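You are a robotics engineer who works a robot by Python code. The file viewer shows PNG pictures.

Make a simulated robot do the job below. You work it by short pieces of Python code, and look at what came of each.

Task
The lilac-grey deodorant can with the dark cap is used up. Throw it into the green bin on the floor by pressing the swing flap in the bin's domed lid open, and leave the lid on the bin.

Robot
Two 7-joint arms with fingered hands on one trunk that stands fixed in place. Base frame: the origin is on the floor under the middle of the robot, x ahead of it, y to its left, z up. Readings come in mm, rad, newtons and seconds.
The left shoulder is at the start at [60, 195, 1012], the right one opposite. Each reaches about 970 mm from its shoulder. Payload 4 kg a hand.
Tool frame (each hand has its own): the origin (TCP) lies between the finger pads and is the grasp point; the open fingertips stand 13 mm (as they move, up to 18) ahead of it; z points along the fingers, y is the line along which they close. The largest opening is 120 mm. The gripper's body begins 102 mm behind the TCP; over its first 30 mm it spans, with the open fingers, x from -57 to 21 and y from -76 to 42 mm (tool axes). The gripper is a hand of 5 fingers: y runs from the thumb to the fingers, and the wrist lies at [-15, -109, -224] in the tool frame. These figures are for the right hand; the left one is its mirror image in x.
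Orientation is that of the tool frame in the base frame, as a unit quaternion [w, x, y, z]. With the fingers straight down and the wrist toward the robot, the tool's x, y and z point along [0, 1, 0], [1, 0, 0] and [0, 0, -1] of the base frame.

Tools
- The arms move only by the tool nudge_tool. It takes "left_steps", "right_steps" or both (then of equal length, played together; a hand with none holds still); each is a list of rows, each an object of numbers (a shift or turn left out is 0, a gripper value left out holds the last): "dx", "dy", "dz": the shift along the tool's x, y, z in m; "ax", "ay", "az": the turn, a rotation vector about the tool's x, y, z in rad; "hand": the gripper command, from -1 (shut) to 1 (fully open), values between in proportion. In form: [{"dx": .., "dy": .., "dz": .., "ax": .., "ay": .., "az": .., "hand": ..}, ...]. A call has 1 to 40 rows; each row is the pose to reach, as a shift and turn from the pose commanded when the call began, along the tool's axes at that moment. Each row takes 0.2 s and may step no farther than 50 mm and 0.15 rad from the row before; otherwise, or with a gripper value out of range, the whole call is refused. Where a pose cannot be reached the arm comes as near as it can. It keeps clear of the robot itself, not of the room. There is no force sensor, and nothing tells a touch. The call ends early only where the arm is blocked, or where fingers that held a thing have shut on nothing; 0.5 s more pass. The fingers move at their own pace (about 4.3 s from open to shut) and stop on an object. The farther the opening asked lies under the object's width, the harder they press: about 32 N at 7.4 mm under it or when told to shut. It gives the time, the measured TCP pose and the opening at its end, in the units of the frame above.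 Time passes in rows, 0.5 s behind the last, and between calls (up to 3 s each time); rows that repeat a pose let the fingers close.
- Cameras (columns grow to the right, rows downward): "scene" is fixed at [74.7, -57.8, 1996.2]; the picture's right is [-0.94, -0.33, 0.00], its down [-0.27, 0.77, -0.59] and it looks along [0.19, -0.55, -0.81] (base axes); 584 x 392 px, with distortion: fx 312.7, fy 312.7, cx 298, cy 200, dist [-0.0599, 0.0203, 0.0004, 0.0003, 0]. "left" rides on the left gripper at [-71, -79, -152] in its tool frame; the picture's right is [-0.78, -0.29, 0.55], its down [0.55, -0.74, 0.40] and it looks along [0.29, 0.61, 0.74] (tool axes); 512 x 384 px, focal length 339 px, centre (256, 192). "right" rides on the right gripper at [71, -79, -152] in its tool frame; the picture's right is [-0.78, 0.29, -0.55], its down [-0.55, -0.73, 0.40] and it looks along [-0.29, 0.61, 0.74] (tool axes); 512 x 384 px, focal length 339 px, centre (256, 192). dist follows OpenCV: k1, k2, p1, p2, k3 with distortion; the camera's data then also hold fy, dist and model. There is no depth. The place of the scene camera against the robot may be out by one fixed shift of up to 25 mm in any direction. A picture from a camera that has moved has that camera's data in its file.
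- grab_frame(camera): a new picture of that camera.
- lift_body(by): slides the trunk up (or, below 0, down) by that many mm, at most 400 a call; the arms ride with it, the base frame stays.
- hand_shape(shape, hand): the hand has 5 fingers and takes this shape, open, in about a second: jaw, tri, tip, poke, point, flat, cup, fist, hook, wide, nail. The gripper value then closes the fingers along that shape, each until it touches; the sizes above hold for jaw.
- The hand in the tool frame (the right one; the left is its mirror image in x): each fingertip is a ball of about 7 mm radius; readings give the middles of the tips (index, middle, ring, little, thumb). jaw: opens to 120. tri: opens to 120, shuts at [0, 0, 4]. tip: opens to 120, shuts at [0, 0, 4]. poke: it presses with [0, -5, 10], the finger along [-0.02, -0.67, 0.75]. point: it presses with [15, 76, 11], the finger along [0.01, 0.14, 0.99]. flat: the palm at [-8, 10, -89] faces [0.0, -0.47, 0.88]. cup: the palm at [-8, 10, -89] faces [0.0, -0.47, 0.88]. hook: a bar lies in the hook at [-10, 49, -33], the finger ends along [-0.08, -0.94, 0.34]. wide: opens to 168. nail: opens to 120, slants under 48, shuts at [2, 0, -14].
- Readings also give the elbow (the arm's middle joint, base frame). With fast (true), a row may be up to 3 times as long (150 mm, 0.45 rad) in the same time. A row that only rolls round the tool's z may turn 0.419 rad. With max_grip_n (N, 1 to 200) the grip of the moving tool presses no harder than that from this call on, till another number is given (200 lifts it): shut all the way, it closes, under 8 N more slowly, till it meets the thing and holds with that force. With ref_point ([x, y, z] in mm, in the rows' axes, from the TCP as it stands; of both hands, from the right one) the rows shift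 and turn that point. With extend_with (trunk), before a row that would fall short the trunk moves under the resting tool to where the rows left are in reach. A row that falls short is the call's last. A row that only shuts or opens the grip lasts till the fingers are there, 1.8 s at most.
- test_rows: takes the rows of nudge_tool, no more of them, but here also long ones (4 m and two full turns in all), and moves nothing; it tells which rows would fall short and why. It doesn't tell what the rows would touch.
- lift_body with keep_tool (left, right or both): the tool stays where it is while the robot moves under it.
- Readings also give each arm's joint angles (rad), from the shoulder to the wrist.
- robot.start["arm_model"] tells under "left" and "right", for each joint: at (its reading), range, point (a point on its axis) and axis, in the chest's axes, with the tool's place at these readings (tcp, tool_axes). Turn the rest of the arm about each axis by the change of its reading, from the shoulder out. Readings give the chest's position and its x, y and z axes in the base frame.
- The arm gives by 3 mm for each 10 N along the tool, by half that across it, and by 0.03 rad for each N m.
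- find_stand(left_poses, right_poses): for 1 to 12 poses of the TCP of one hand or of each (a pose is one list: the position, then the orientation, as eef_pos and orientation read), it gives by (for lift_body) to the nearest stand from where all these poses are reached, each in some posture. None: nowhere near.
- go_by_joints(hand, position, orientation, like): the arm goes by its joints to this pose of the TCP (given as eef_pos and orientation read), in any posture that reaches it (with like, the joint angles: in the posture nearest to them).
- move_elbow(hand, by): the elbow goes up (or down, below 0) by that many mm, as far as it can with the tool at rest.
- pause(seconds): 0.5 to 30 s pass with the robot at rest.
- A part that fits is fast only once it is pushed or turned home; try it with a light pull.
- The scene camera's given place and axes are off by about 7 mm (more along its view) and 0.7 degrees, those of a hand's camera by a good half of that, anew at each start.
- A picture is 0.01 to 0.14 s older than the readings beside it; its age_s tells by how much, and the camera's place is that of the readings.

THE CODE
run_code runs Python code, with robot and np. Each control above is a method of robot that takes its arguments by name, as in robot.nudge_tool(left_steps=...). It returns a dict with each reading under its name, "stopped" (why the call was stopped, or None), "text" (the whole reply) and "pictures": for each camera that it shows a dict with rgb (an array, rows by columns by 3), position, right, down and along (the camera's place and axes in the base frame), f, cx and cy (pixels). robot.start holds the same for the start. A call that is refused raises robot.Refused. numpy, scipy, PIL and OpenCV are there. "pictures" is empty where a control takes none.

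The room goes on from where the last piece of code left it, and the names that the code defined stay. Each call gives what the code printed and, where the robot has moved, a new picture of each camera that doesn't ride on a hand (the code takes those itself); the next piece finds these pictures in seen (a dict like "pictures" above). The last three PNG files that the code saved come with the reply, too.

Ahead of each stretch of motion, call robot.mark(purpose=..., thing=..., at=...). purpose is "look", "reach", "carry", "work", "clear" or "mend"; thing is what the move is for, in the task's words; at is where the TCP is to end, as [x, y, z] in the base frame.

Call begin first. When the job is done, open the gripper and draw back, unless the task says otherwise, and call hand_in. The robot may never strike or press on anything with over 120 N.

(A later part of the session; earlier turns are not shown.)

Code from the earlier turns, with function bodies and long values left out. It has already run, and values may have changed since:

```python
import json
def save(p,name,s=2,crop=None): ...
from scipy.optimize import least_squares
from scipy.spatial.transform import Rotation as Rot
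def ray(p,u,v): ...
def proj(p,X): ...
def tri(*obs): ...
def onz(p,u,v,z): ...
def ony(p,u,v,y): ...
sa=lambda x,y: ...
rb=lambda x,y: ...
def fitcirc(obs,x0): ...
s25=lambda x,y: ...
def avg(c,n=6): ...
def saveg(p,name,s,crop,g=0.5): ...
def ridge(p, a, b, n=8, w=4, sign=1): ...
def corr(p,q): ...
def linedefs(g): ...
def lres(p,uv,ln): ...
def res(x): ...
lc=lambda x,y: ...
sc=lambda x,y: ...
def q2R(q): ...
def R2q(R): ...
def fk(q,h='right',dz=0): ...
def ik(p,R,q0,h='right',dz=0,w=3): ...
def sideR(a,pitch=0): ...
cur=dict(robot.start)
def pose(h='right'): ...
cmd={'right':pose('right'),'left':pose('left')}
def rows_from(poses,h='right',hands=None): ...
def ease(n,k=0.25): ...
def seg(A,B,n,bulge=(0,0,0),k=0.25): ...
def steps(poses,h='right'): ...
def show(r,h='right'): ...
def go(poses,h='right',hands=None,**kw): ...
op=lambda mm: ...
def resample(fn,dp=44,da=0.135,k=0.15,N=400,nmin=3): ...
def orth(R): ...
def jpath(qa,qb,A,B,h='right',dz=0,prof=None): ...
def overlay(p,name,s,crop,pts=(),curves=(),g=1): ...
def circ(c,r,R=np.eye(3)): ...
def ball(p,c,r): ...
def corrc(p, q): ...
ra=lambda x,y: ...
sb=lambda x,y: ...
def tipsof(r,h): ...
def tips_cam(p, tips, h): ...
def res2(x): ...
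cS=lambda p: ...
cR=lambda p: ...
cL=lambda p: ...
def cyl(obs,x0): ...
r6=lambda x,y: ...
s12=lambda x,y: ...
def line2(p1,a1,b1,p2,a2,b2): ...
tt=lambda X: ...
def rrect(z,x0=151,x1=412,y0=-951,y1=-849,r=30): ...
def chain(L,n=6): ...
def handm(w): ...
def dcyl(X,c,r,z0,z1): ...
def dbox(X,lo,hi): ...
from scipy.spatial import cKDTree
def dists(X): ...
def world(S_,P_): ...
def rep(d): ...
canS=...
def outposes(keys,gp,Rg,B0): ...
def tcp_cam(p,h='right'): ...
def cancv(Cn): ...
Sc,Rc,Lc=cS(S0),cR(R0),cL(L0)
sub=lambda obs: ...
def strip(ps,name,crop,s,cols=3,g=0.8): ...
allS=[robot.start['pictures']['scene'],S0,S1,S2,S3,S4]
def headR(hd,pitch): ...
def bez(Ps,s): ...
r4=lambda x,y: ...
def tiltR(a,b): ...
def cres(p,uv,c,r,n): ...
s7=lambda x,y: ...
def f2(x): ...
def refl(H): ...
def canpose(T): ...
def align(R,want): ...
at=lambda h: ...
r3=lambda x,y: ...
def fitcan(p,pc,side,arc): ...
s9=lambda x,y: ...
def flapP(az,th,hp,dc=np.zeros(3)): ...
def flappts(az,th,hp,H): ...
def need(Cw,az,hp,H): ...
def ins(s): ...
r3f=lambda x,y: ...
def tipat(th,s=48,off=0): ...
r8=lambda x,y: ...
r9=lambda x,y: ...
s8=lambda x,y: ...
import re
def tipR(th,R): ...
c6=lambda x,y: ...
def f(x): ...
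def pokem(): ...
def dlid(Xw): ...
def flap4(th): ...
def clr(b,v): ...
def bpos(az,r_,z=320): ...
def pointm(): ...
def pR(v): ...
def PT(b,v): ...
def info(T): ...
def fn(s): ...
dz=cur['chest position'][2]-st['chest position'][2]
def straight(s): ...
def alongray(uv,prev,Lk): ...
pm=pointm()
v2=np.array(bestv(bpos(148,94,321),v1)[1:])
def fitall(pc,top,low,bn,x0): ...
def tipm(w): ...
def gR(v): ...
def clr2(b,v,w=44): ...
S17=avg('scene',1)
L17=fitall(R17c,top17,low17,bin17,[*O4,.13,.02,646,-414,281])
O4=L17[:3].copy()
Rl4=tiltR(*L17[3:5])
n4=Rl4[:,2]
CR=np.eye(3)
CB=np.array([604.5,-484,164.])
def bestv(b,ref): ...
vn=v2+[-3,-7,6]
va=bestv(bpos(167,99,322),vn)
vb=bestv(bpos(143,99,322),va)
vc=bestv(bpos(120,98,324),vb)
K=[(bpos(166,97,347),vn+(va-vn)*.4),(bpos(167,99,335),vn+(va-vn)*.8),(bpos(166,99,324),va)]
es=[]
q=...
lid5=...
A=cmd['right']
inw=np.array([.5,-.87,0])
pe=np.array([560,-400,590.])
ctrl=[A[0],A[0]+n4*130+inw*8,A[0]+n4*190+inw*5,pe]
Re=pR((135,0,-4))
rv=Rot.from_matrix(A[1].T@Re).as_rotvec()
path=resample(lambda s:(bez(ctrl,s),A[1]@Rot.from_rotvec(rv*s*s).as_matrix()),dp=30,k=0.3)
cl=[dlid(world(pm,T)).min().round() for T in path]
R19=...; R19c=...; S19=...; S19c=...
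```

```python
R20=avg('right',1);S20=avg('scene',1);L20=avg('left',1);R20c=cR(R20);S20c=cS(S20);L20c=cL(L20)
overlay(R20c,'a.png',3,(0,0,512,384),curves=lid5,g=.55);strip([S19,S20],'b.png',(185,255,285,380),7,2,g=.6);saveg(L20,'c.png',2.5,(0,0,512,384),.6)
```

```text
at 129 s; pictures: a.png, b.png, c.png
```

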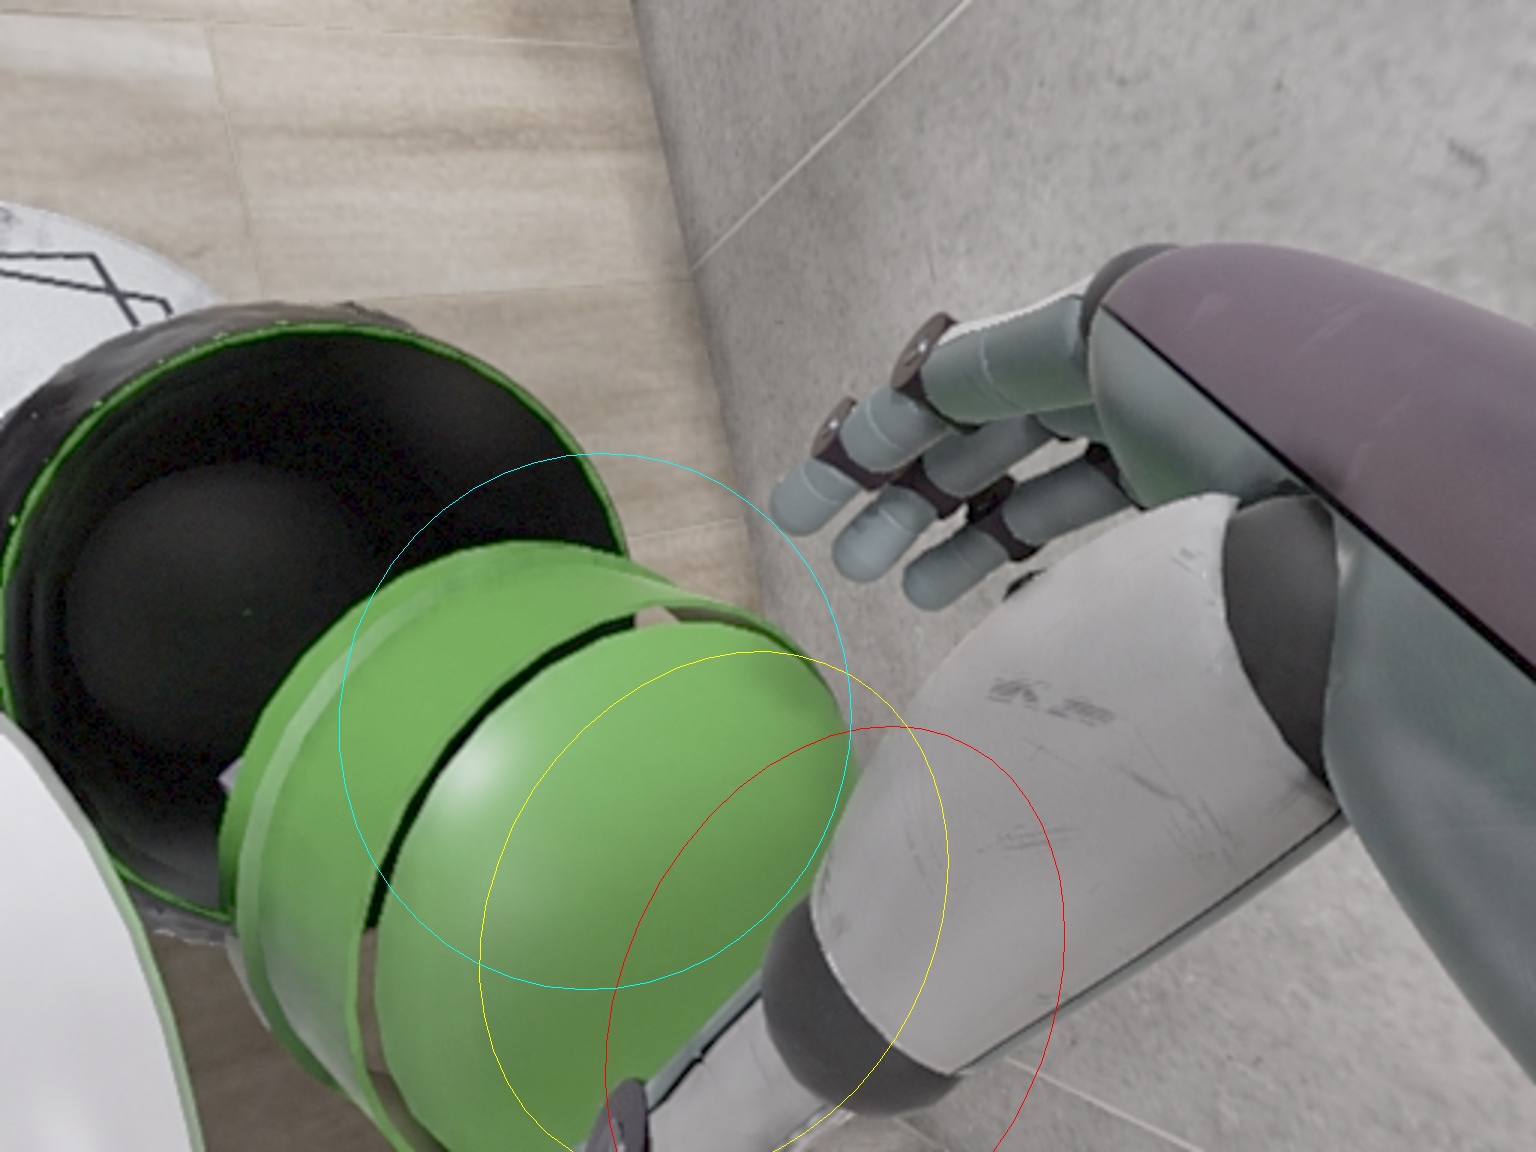

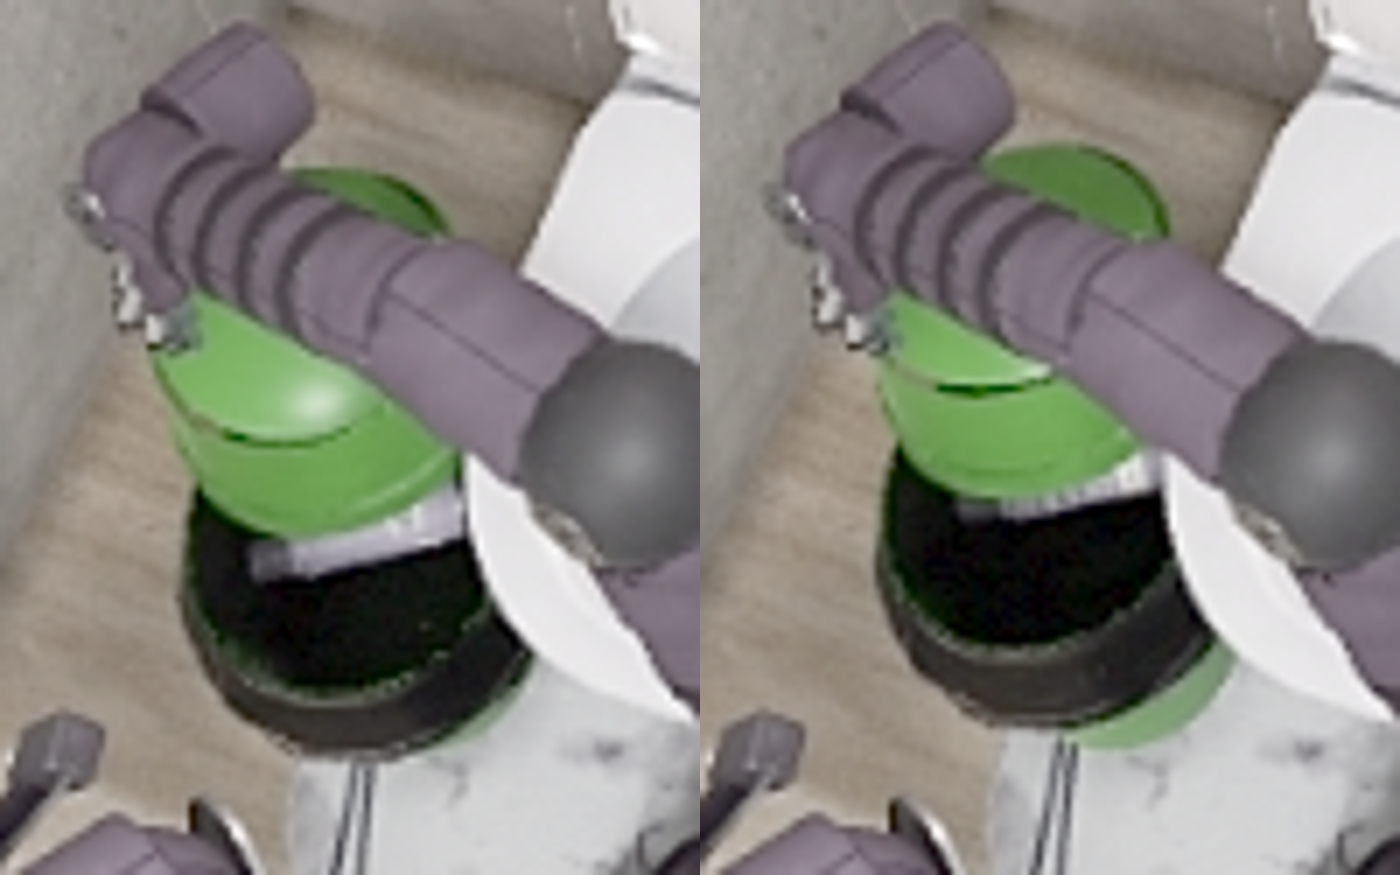

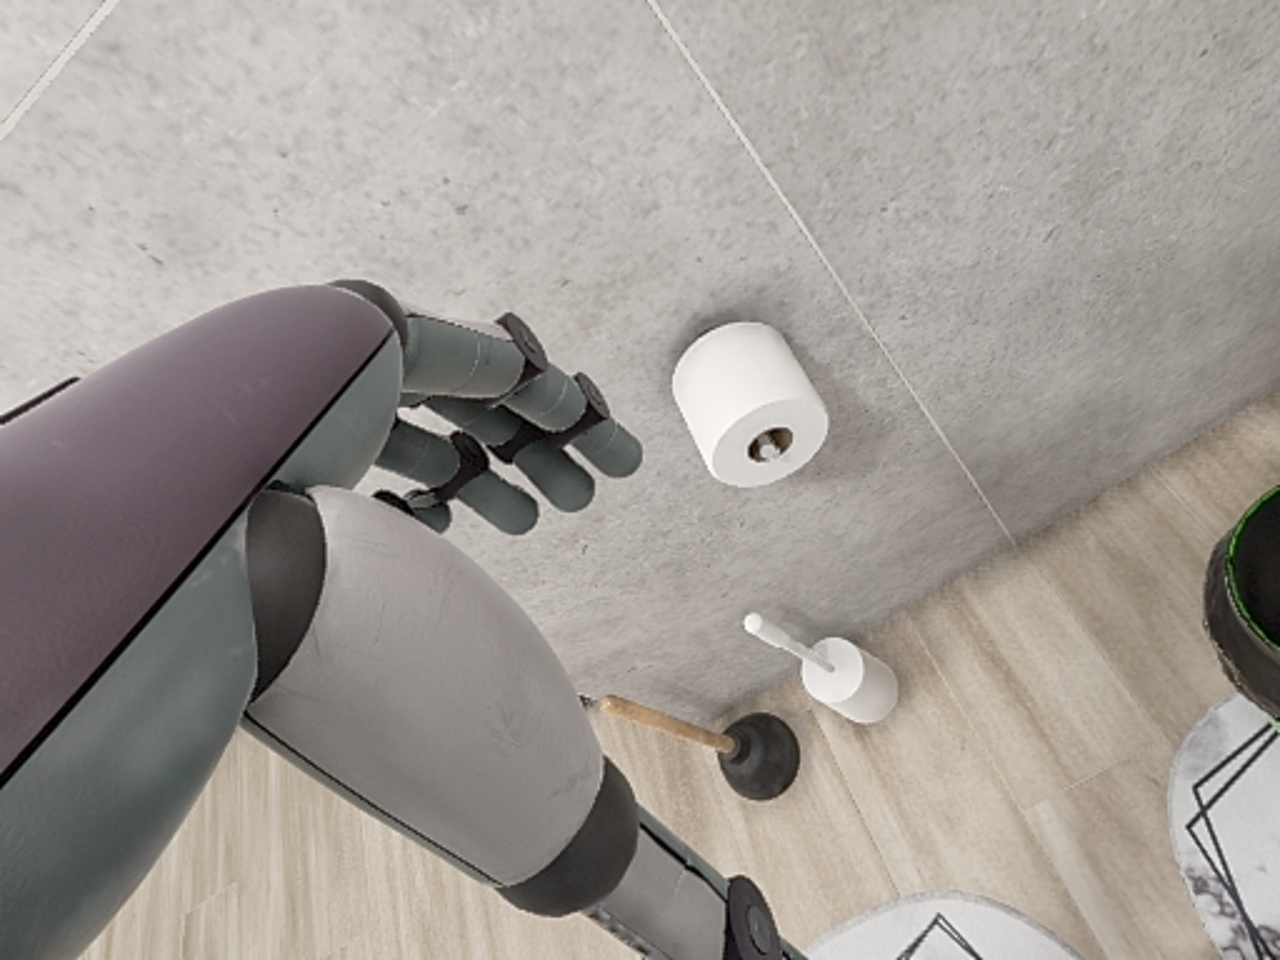

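```python
R21=avg('right',1);S21=avg('scene',1);R21c=cR(R21);S21c=cS(S21)
print(np.abs(R21['rgbf']-R20['rgbf'])[100:,:280].mean(),np.abs(R19['rgbf']-R20['rgbf'])[100:,:280].mean())
bin20=[r3f(*u) for u in [(5,590),(35,500),(100,415),(200,353),(320,328),(430,345),(520,400),(590,480),(622,550),(130,875),(215,915)]]
low20=[r3f(*u) for u in [(610,553),(520,540),(430,562),(340,620),(270,700),(228,800),(220,890),(245,985),(300,1060)]]
top20=[r3f(*u) for u in [(790,645),(730,615),(660,607),(570,638),(480,705),(410,795),(368,890),(357,1000),(375,1090),(410,1148)]]
s7b=lambda x,y:(185+(x-700)/7-.5,255+y/7-.5)
binS20=[s7b(*u) for u in [(897,460),(888,540),(920,610),(990,645),(1070,640),(1140,598),(1180,545)]]
lowS20=[s7b(*u) for u in [(885,420),(930,475),(1010,498),(1090,478),(1140,445)]]
binL20=[s25(*u) for u in [(1275,495),(1245,520),(1228,565),(1240,615),(1275,668)]]
def f(x):
    nb=tiltR(*x[3:5])[:,2];n=tiltR(*x[8:10])[:,2];c=x[5:8]
    o=[cres(R20c,u,x[:3],125,nb) for u in bin20]+[cres(S20c,u,x[:3],125,nb)/3 for u in binS20]+[cres(L20c,u,x[:3],125,nb)/3 for u in binL20]
    o+=list((proj(R20c,x[:3]-nb*269)[0]-r3f(247,612)))
    o+=[cres(R20c,u,c,114.5,n) for u in top20]+[cres(R20c,u,c-n*106,132.5,n) for u in low20]+[cres(S20c,u,c-n*106,132.5,n)/3 for u in lowS20]
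    return o
r=least_squares(f,[550,-330,281,.1,0,600,-470,370,.25,0]);B20=r.x;print(B20.round(3),r.fun.round(1));print('base',B20[:3]-tiltR(*B20[3:5])[:,2]*281)
bin19=[r3f(*u) for u in [(55,540),(85,420),(160,325),(260,277),(380,262),(500,297),(590,372),(645,455),(80,670),(170,780),(280,826)]]
def f(x):
    nb=tiltR(*x[3:5])[:,2];return [cres(R19c,u,x[:3],125,nb) for u in bin19]+[cres(S19c,s7b(u[0]+700,u[1]),x[:3],125,nb)/3 for u in [(195,500),(195,600),(250,672),(340,698),(430,672),(495,605)]]
r=least_squares(f,[550,-330,281,0,0]);print('earlier',r.x.round(3))
Rb=tiltR(*B20[3:5]);Rl5=tiltR(*B20[8:10])
cv20=[circ(B20[:3],125,Rb),circ(B20[:3]-Rb[:,2]*281,100,Rb),circ(B20[5:8],114.5,Rl5),circ(B20[5:8]-Rl5[:,2]*106,132.5,Rl5)]
overlay(R21c,'a.png',3,(0,0,512,384),curves=cv20,g=.55);overlay(S21c,'b.png',8,(185,255,345,392),curves=cv20,g=.7)
print('toilet',[onz(R21c,*r3f(*u),420) for u in [(10,715),(100,840),(165,990),(205,1145)]],[onz(S21c,*s7b(*u),420) for u in [(1168,480),(1200,590),(1290,680),(1230,270),(1300,110)]])
```

```text
9.007759054325955 24.16366113346747
[ 539.081 -350.318  293.371    0.125    0.165  612.127 -480.375  369.169    0.255    0.183] [ 0.3  0.3  0.3 -0.2  0.1  0.4 -1.9 -1.3  0.6  0.5  0.5 -0.  -0.4 -0.5 -1.3 -1.3 -1.8 -2.5  1.1  1.8  1.6  1.6  4.5 -0.7  0.9  0.   0.1  1.1 -0.4
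 -0.8 -0.4  0.3 -0.3  0.4  1.1 -1.7 -0.2  0.4  0.4  1.   0.3 -0.5 -1.4 -0.1  0.9  0.8  1.  -0.3 -1.5]
base [ 493.02015647 -315.57455235   18.35762363]
earlier [ 541.764 -325.433  294.638    0.164   -0.425]
toilet [array([ 433. , -360.3,  420. ]), array([ 446.7, -398.5,  420. ]), array([ 454. , -442.9,  420. ]), array([ 455.5, -487.1,  420. ])] [array([ 427.6, -359.4,  420. ]), array([ 377.6, -300. ,  420. ]), array([ 298.7, -267.7,  420. ]), array([ 445.6, -512. ,  420. ]), array([ 444.2, -645.2,  420. ])]
at 133 s; pictures: a.png, b.png
```

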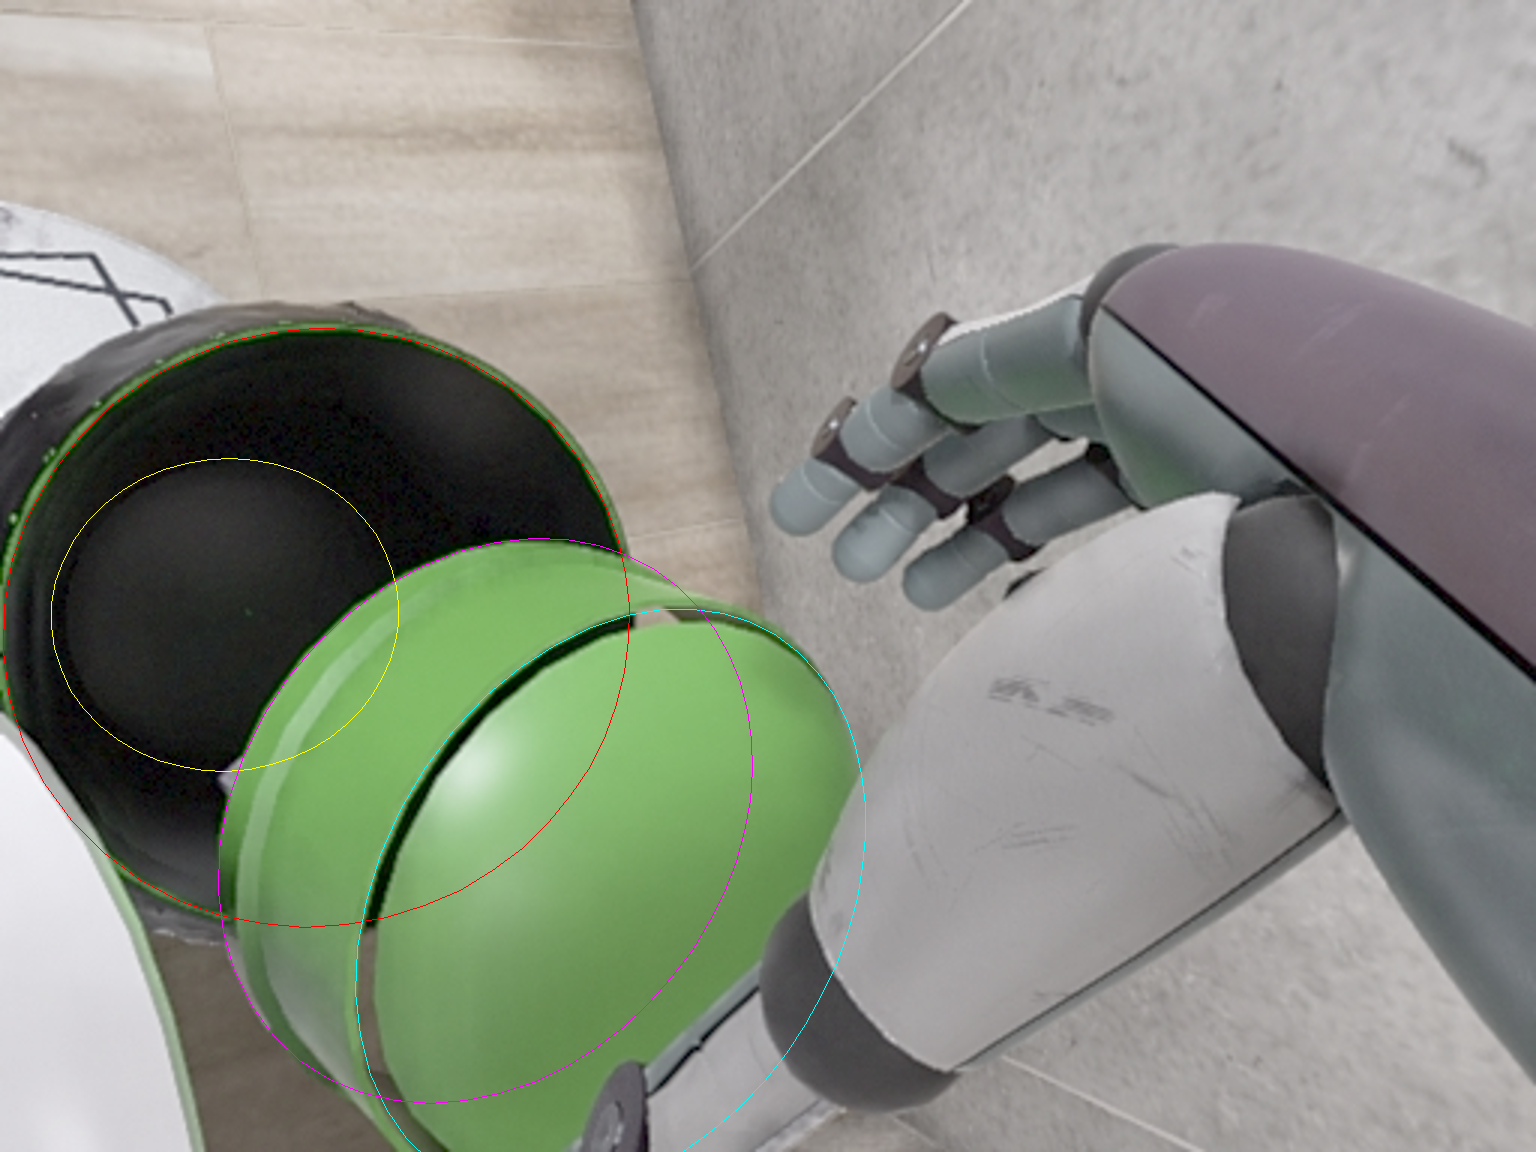

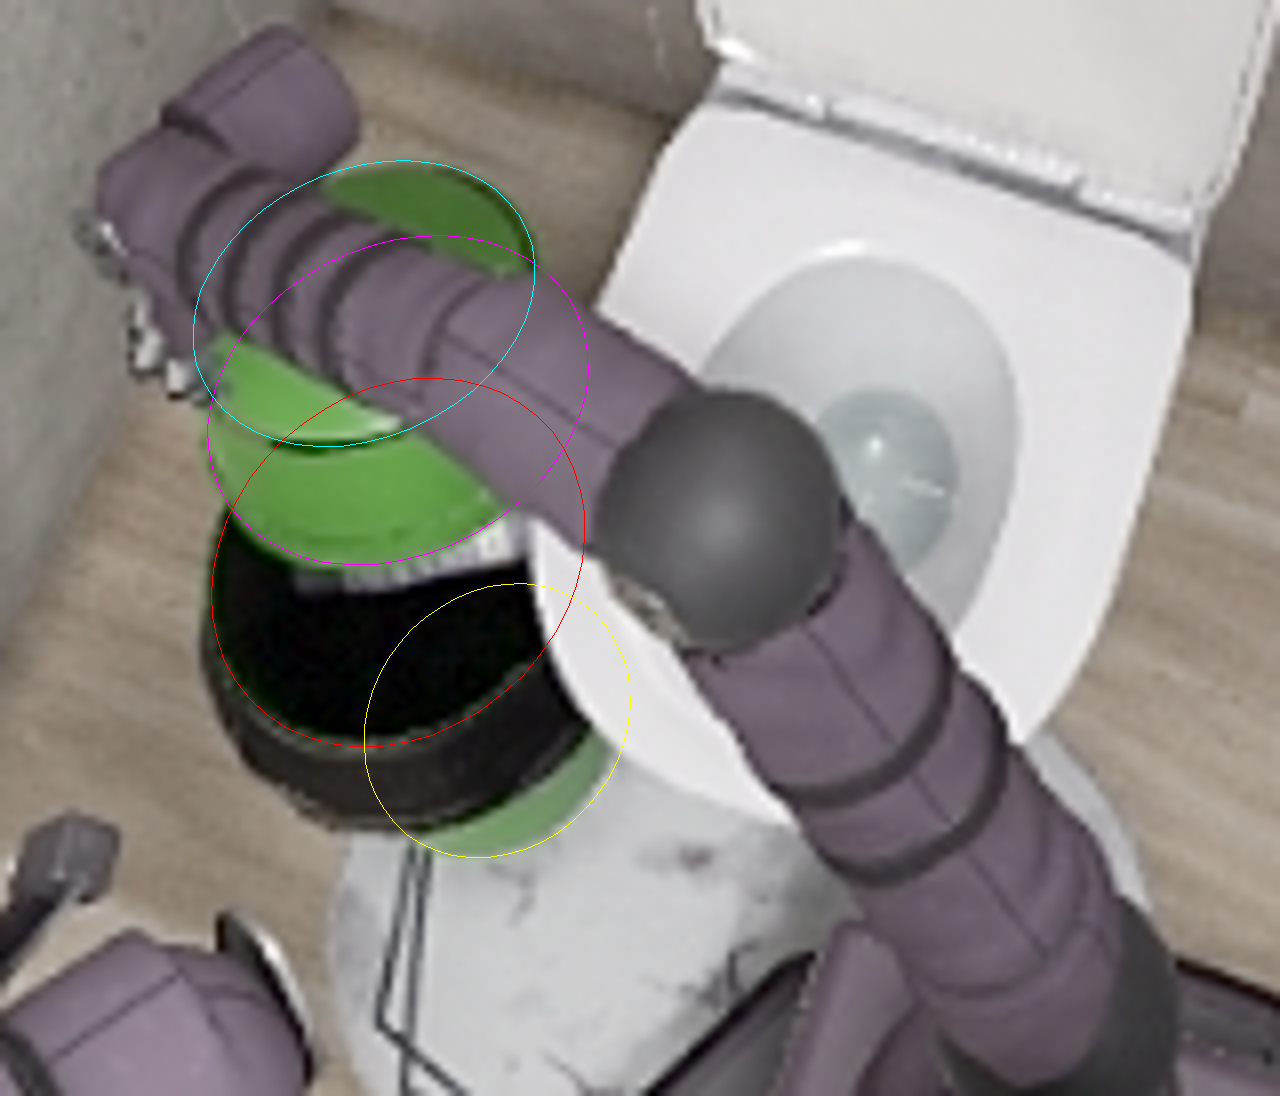

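```python
print('mat corner now',onz(R21c,*r3f(166,299),10),'start',onz(Sc,*sa(605,908),10),onz(Rc,*rb(103,657),10))
O4=B20[5:8].copy();Rl4=Rl5;n4=Rl4[:,2];Bc0=B20[:3].copy()
lo=Rb.T@(O4-n4*106-Bc0);yaw=np.degrees(np.arctan2(lo[1],lo[0]));print('lid offset',lo.round(),yaw)
def jawm(w):
    h=w/2;S_=[]
    for x,o in ((6,0),(-11,0),(-27,-5),(-43,-21)): S_+=chain([(x,h+7,5+o,7),(x,h+17,-14+o,9),(x,h*.65+34.5,-44+o*.7,10),(x,30,-97+o*.4,13),(x,0,-140,18)])
    S_+=chain([(0,-h-7,3,8),(0,-h-21,-25,10),(0,-h*.3-42,-58,14),(0,-35,-110,22)])
    return np.array(S_+[(71,-79,-152,22)]+chain([(-15,-35,-150,38),(-15,-67,-168,40),(-15,-109,-224,60)]))
def dlidS(Xw):
    L=(Xw[:,:3]-O4)@Rl4;r_=np.hypot(L[:,0],L[:,1]);z=np.clip(L[:,2],-106,25*np.clip(1-(r_/112)**2,0,1))
    return np.hypot(np.maximum(0,r_-(119-np.minimum(z,0)*0.14)),L[:,2]-z)-Xw[:,3]
def rimT(az,lean,depth=24,side=0):
    u=np.array([np.cos(np.radians(az)),np.sin(np.radians(az)),0])
    R=Rb@headR(az+90,90)@Rot.from_rotvec([np.radians(lean),0,0]).as_matrix()@Rot.from_rotvec([0,np.radians(side),0]).as_matrix()
    return Bc0+Rb@(u*(125-depth*.09)-[0,0,depth]),R
for az in (36,42,48,55):
  for lean in (5,12):
    T=rimT(az,lean,30);m=jawm(56);d=dlidS(world(m,T));print(az,lean,T[0].round(),d.min().round(),m[d.argmin()].round())
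T=rimT(45,8,30);q,e=ik(*T,np.array(cur['right_joint angles']),dz=-321);print(q.round(2),e,fk(q,dz=-321)[2][[3,5]].round())
overlay(R21c,'a.png',3,(0,0,512,384),curves=cv20,pts=world(jawm(56),T)[:-13,:3],g=.55)
```

```text
mat corner now [ 488.9 -104.2   10. ] start [ 540.8 -322.3   10. ] [ 538.5 -322.1   10. ]
lid offset [  56. -105.   -3.] -61.844380217560804
36 5 [ 632. -274.  257.] -0.0 [ -15.  -67. -168.   40.]
36 12 [ 632. -274.  257.] 10.0 [  0. -50. -38.  12.]
42 5 [ 625. -264.  259.] 5.0 [ -15.  -67. -168.   40.]
42 12 [ 625. -264.  259.] 16.0 [  0. -50. -38.  12.]
48 5 [ 616. -256.  262.] 9.0 [ -15.  -75. -179.   44.]
48 12 [ 616. -256.  262.] 22.0 [  0. -50. -38.  12.]
55 5 [ 604. -246.  265.] 14.0 [ -15.  -75. -179.   44.]
55 12 [ 604. -246.  265.] 28.0 [  0. -49. -32.  11.]
[ 0.22  1.16 -0.1   1.21  0.44  0.65 -1.35] 0.04122351525635622 [[ 390. -303.  765.]
 [ 616. -354.  491.]]
at 133 s; pictures: a.png
```

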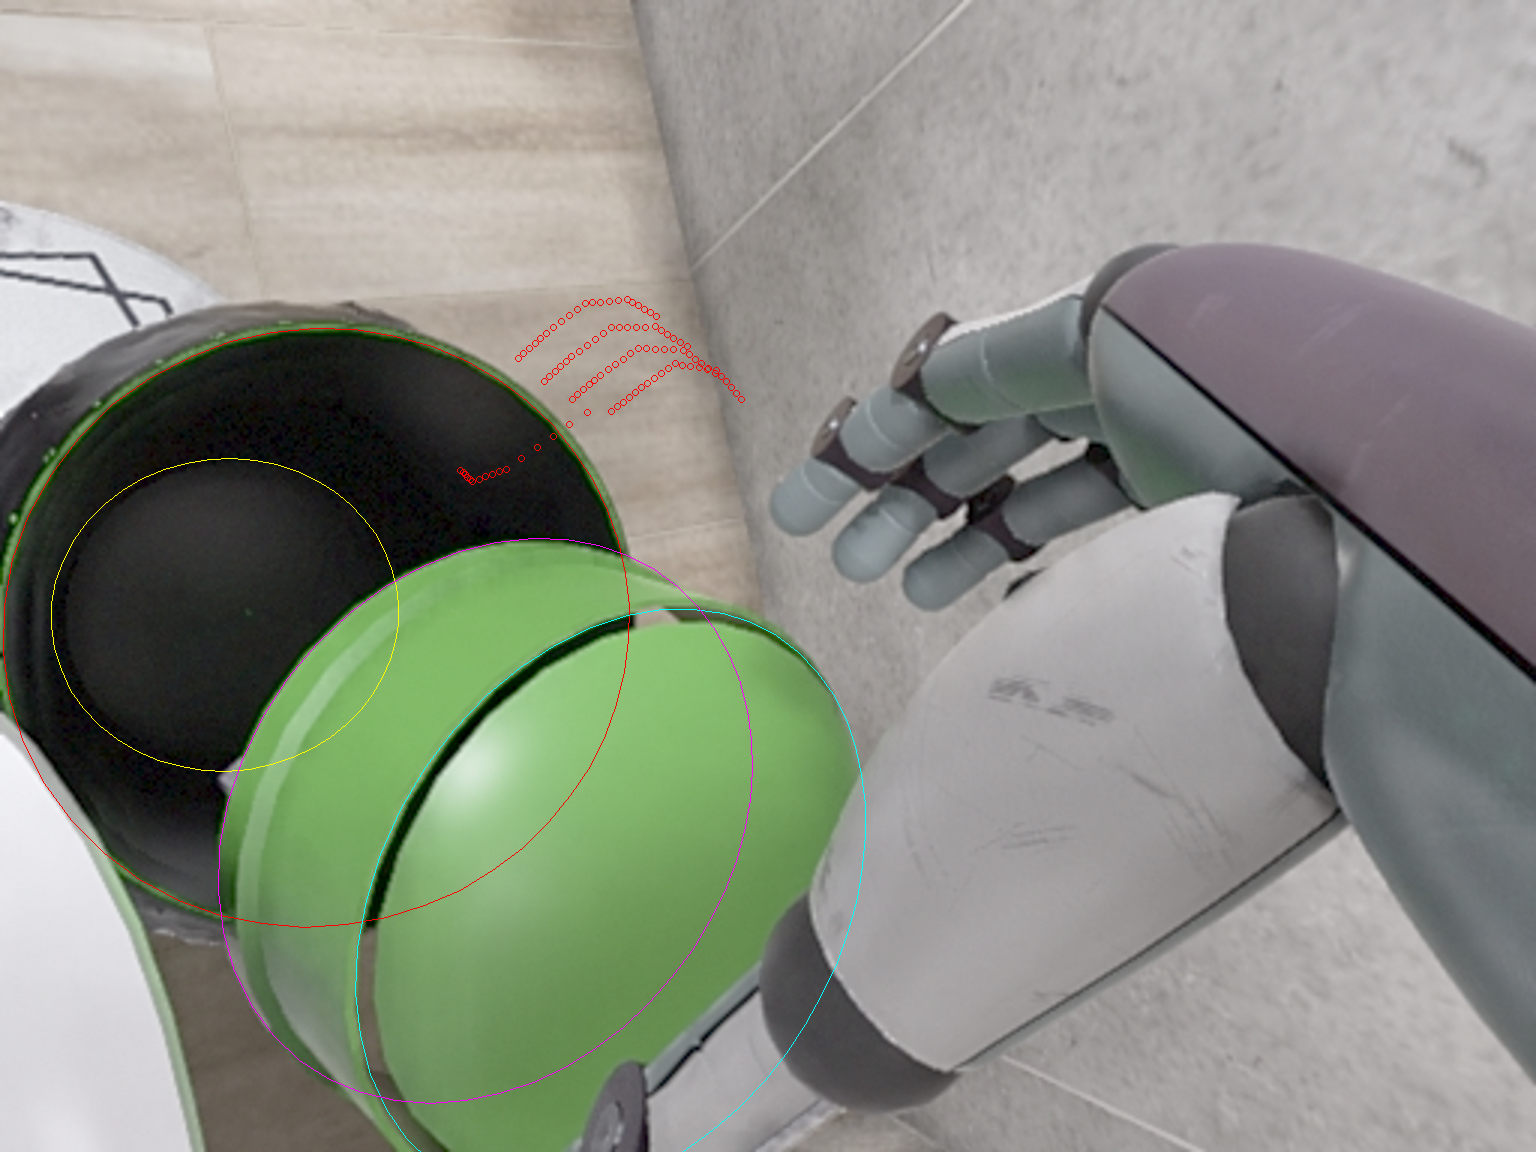

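```python
print('mat corners at start',[onz(Rc,*s25(*u),10) for u in [(68,681),(37,690)]],'now',[onz(R21c,*r3f(*u),10) for u in [(166,299),(92,255)]])
Tg=rimT(46,13,30);nb=Rb[:,2];Th=(Tg[0]+nb*65,Tg[1])
cmd['right']=(cmd['right'][0],cmd['right'][1]);A=cmd['right'];rv=Rot.from_matrix(A[1].T@Tg[1]).as_rotvec()
ctrl=[A[0],Th[0]+[5,0,200],Th[0]]
path=resample(lambda s:(bez(ctrl,s),A[1]@Rot.from_rotvec(rv*s).as_matrix()),dp=34,k=0.25)
print(len(path),[dlidS(world(jawm(max(52,120-5.5*i)),T)).min().round() for i,T in enumerate(path)])
robot.mark(purpose='mend',thing='green bin',at=Tg[0].round().tolist())
r=go(path,hands=[op(50)]*len(path))
R22=avg('right',1);S22=avg('scene',1);R22c=cR(R22);S22c=cS(S22)
overlay(R22c,'a.png',3,(0,0,512,384),curves=cv20,pts=[Tg[0]],g=.55);overlay(S22c,'b.png',8,(185,255,305,392),curves=cv20,g=.7)
```

```text
mat corners at start [array([ 486.6, -100.6,   10. ]), array([456.3, -74. ,  10. ])] now [array([ 488.9, -104.2,   10. ]), array([453.4, -73.4,  10. ])]
13 [np.float64(153.0), np.float64(149.0), np.float64(142.0), np.float64(133.0), np.float64(124.0), np.float64(102.0), np.float64(80.0), np.float64(62.0), np.float64(53.0), np.float64(45.0), np.float64(38.0), np.float64(34.0), np.float64(34.0)]
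stopped None t 135.6
  eef_pos [630.1, -265.0, 324.6]
  orientation [-0.143, 0.359, 0.919, -0.077]
  opening 50.1
  shape jaw
  fingertips [[6.1, 31.6, 4.4], [-10.7, 31.7, 5.2], [-28.4, 32.7, 0.5], [-41.7, 36.3, -14.7], [-0.5, -32.6, 4.1]]
  joint angles [0.094, 1.091, -0.201, 1.19, 0.384, 0.791, -1.218]
  elbow [385.2, -274.8, 800.0]
  chest [-1.2, -1.6, 692.7] [-113.0, 477.0]
  err [0.6 1.5 0. ] [ 0.003  0.003 -0.001]
at 136 s; pictures: scene, a.png, b.png
```

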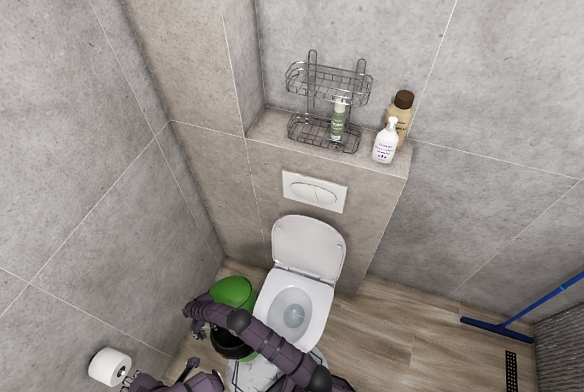

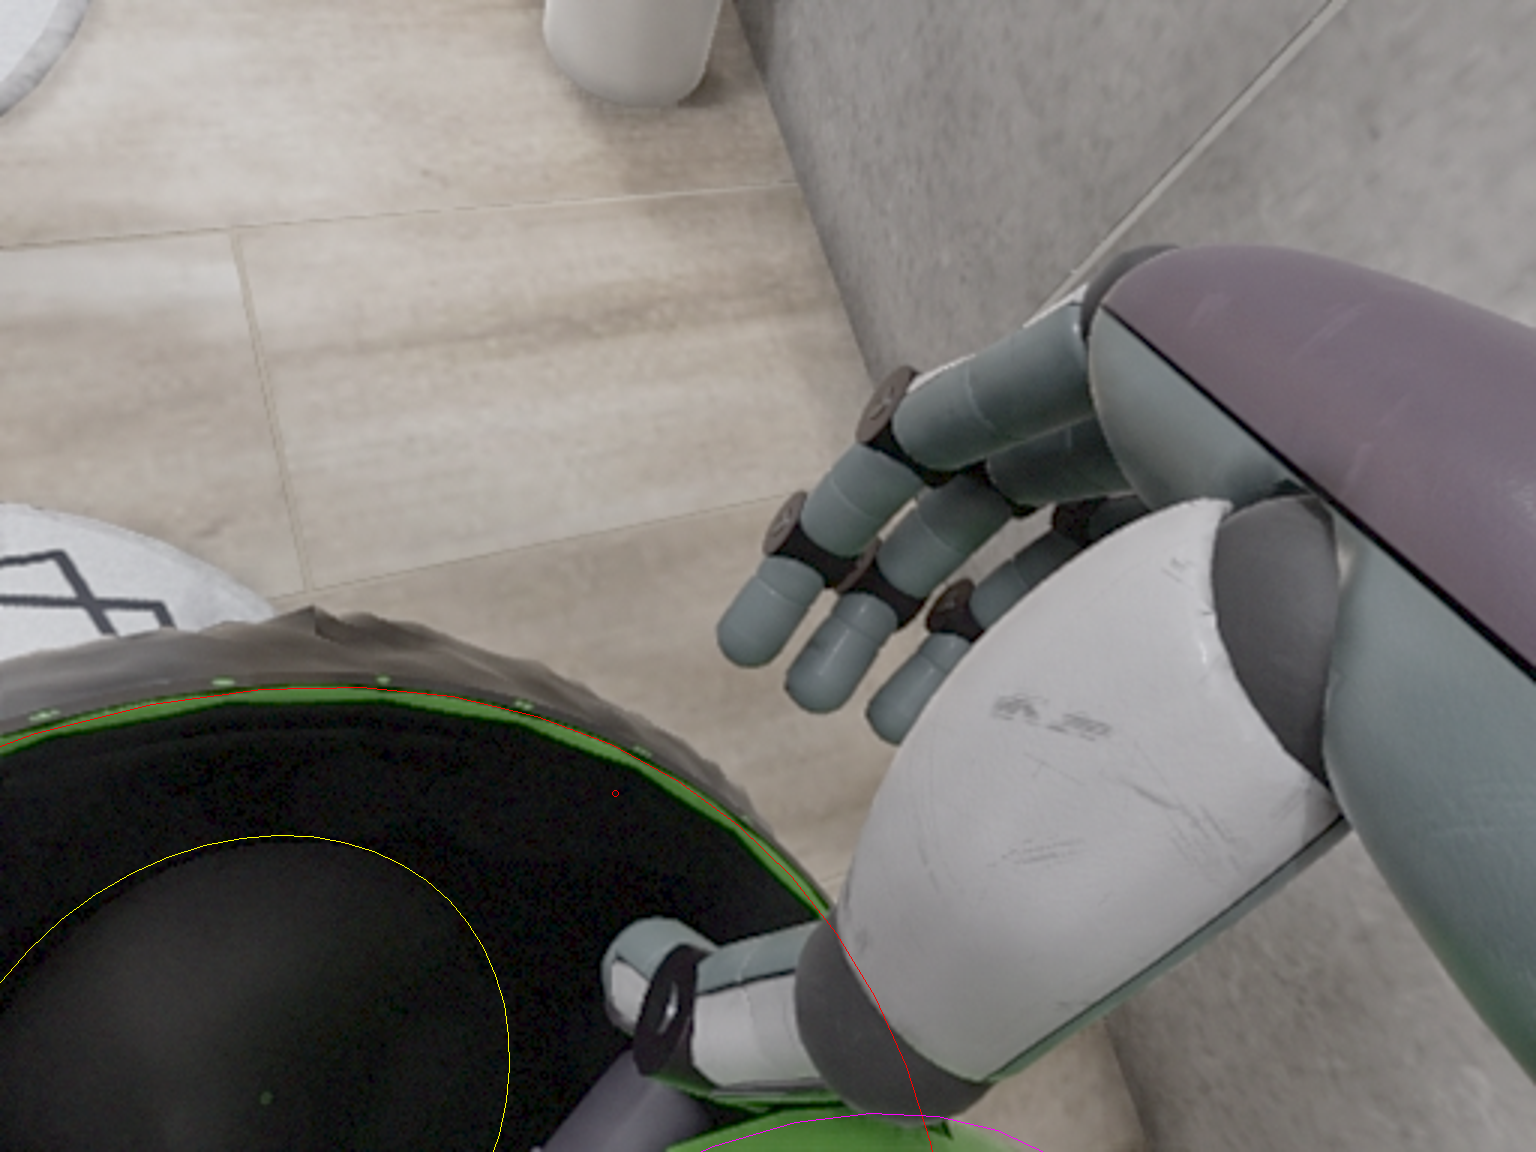

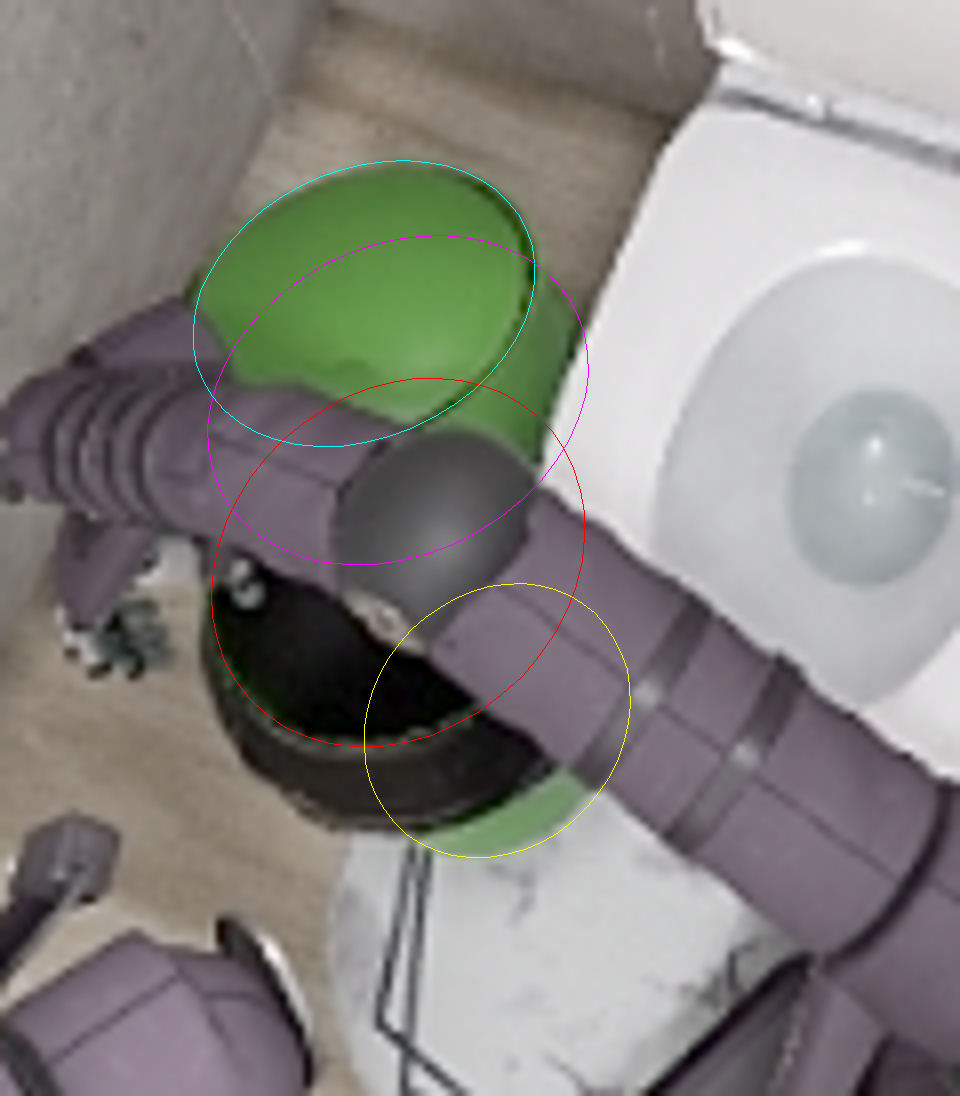

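```python
path=seg(cmd['right'],Tg,6,k=0.3)+[Tg]
r=go(path,hands=[op(50)]*6+[-1],max_grip_n=30)
R23=avg('right',1);S23=avg('scene',1);R23c=cR(R23);S23c=cS(S23)
overlay(R23c,'a.png',3,(0,0,512,384),curves=cv20,g=.55);overlay(S23c,'b.png',8,(185,255,305,392),curves=cv20,g=.7)
```

```text
stopped None t 144.2
  eef_pos [620.1, -258.6, 261.5]
  orientation [-0.14, 0.359, 0.92, -0.073]
  opening 28.5
  shape jaw
  fingertips [[6.8, 29.6, 3.8], [-10.5, 31.6, 4.0], [-26.8, 22.9, -0.4], [-42.8, 29.3, -15.9], [-1.2, -9.3, 2.4]]
  joint angles [0.152, 1.194, -0.155, 1.168, 0.391, 0.702, -1.274]
  elbow [394.2, -282.5, 759.9]
  chest [-1.1, -1.6, 692.6] [-113.0, 477.0]
  err [ 1.2 -0.2  0.5] [ 0.008 -0.006 -0.001]
at 145 s; pictures: scene, a.png, b.png
```

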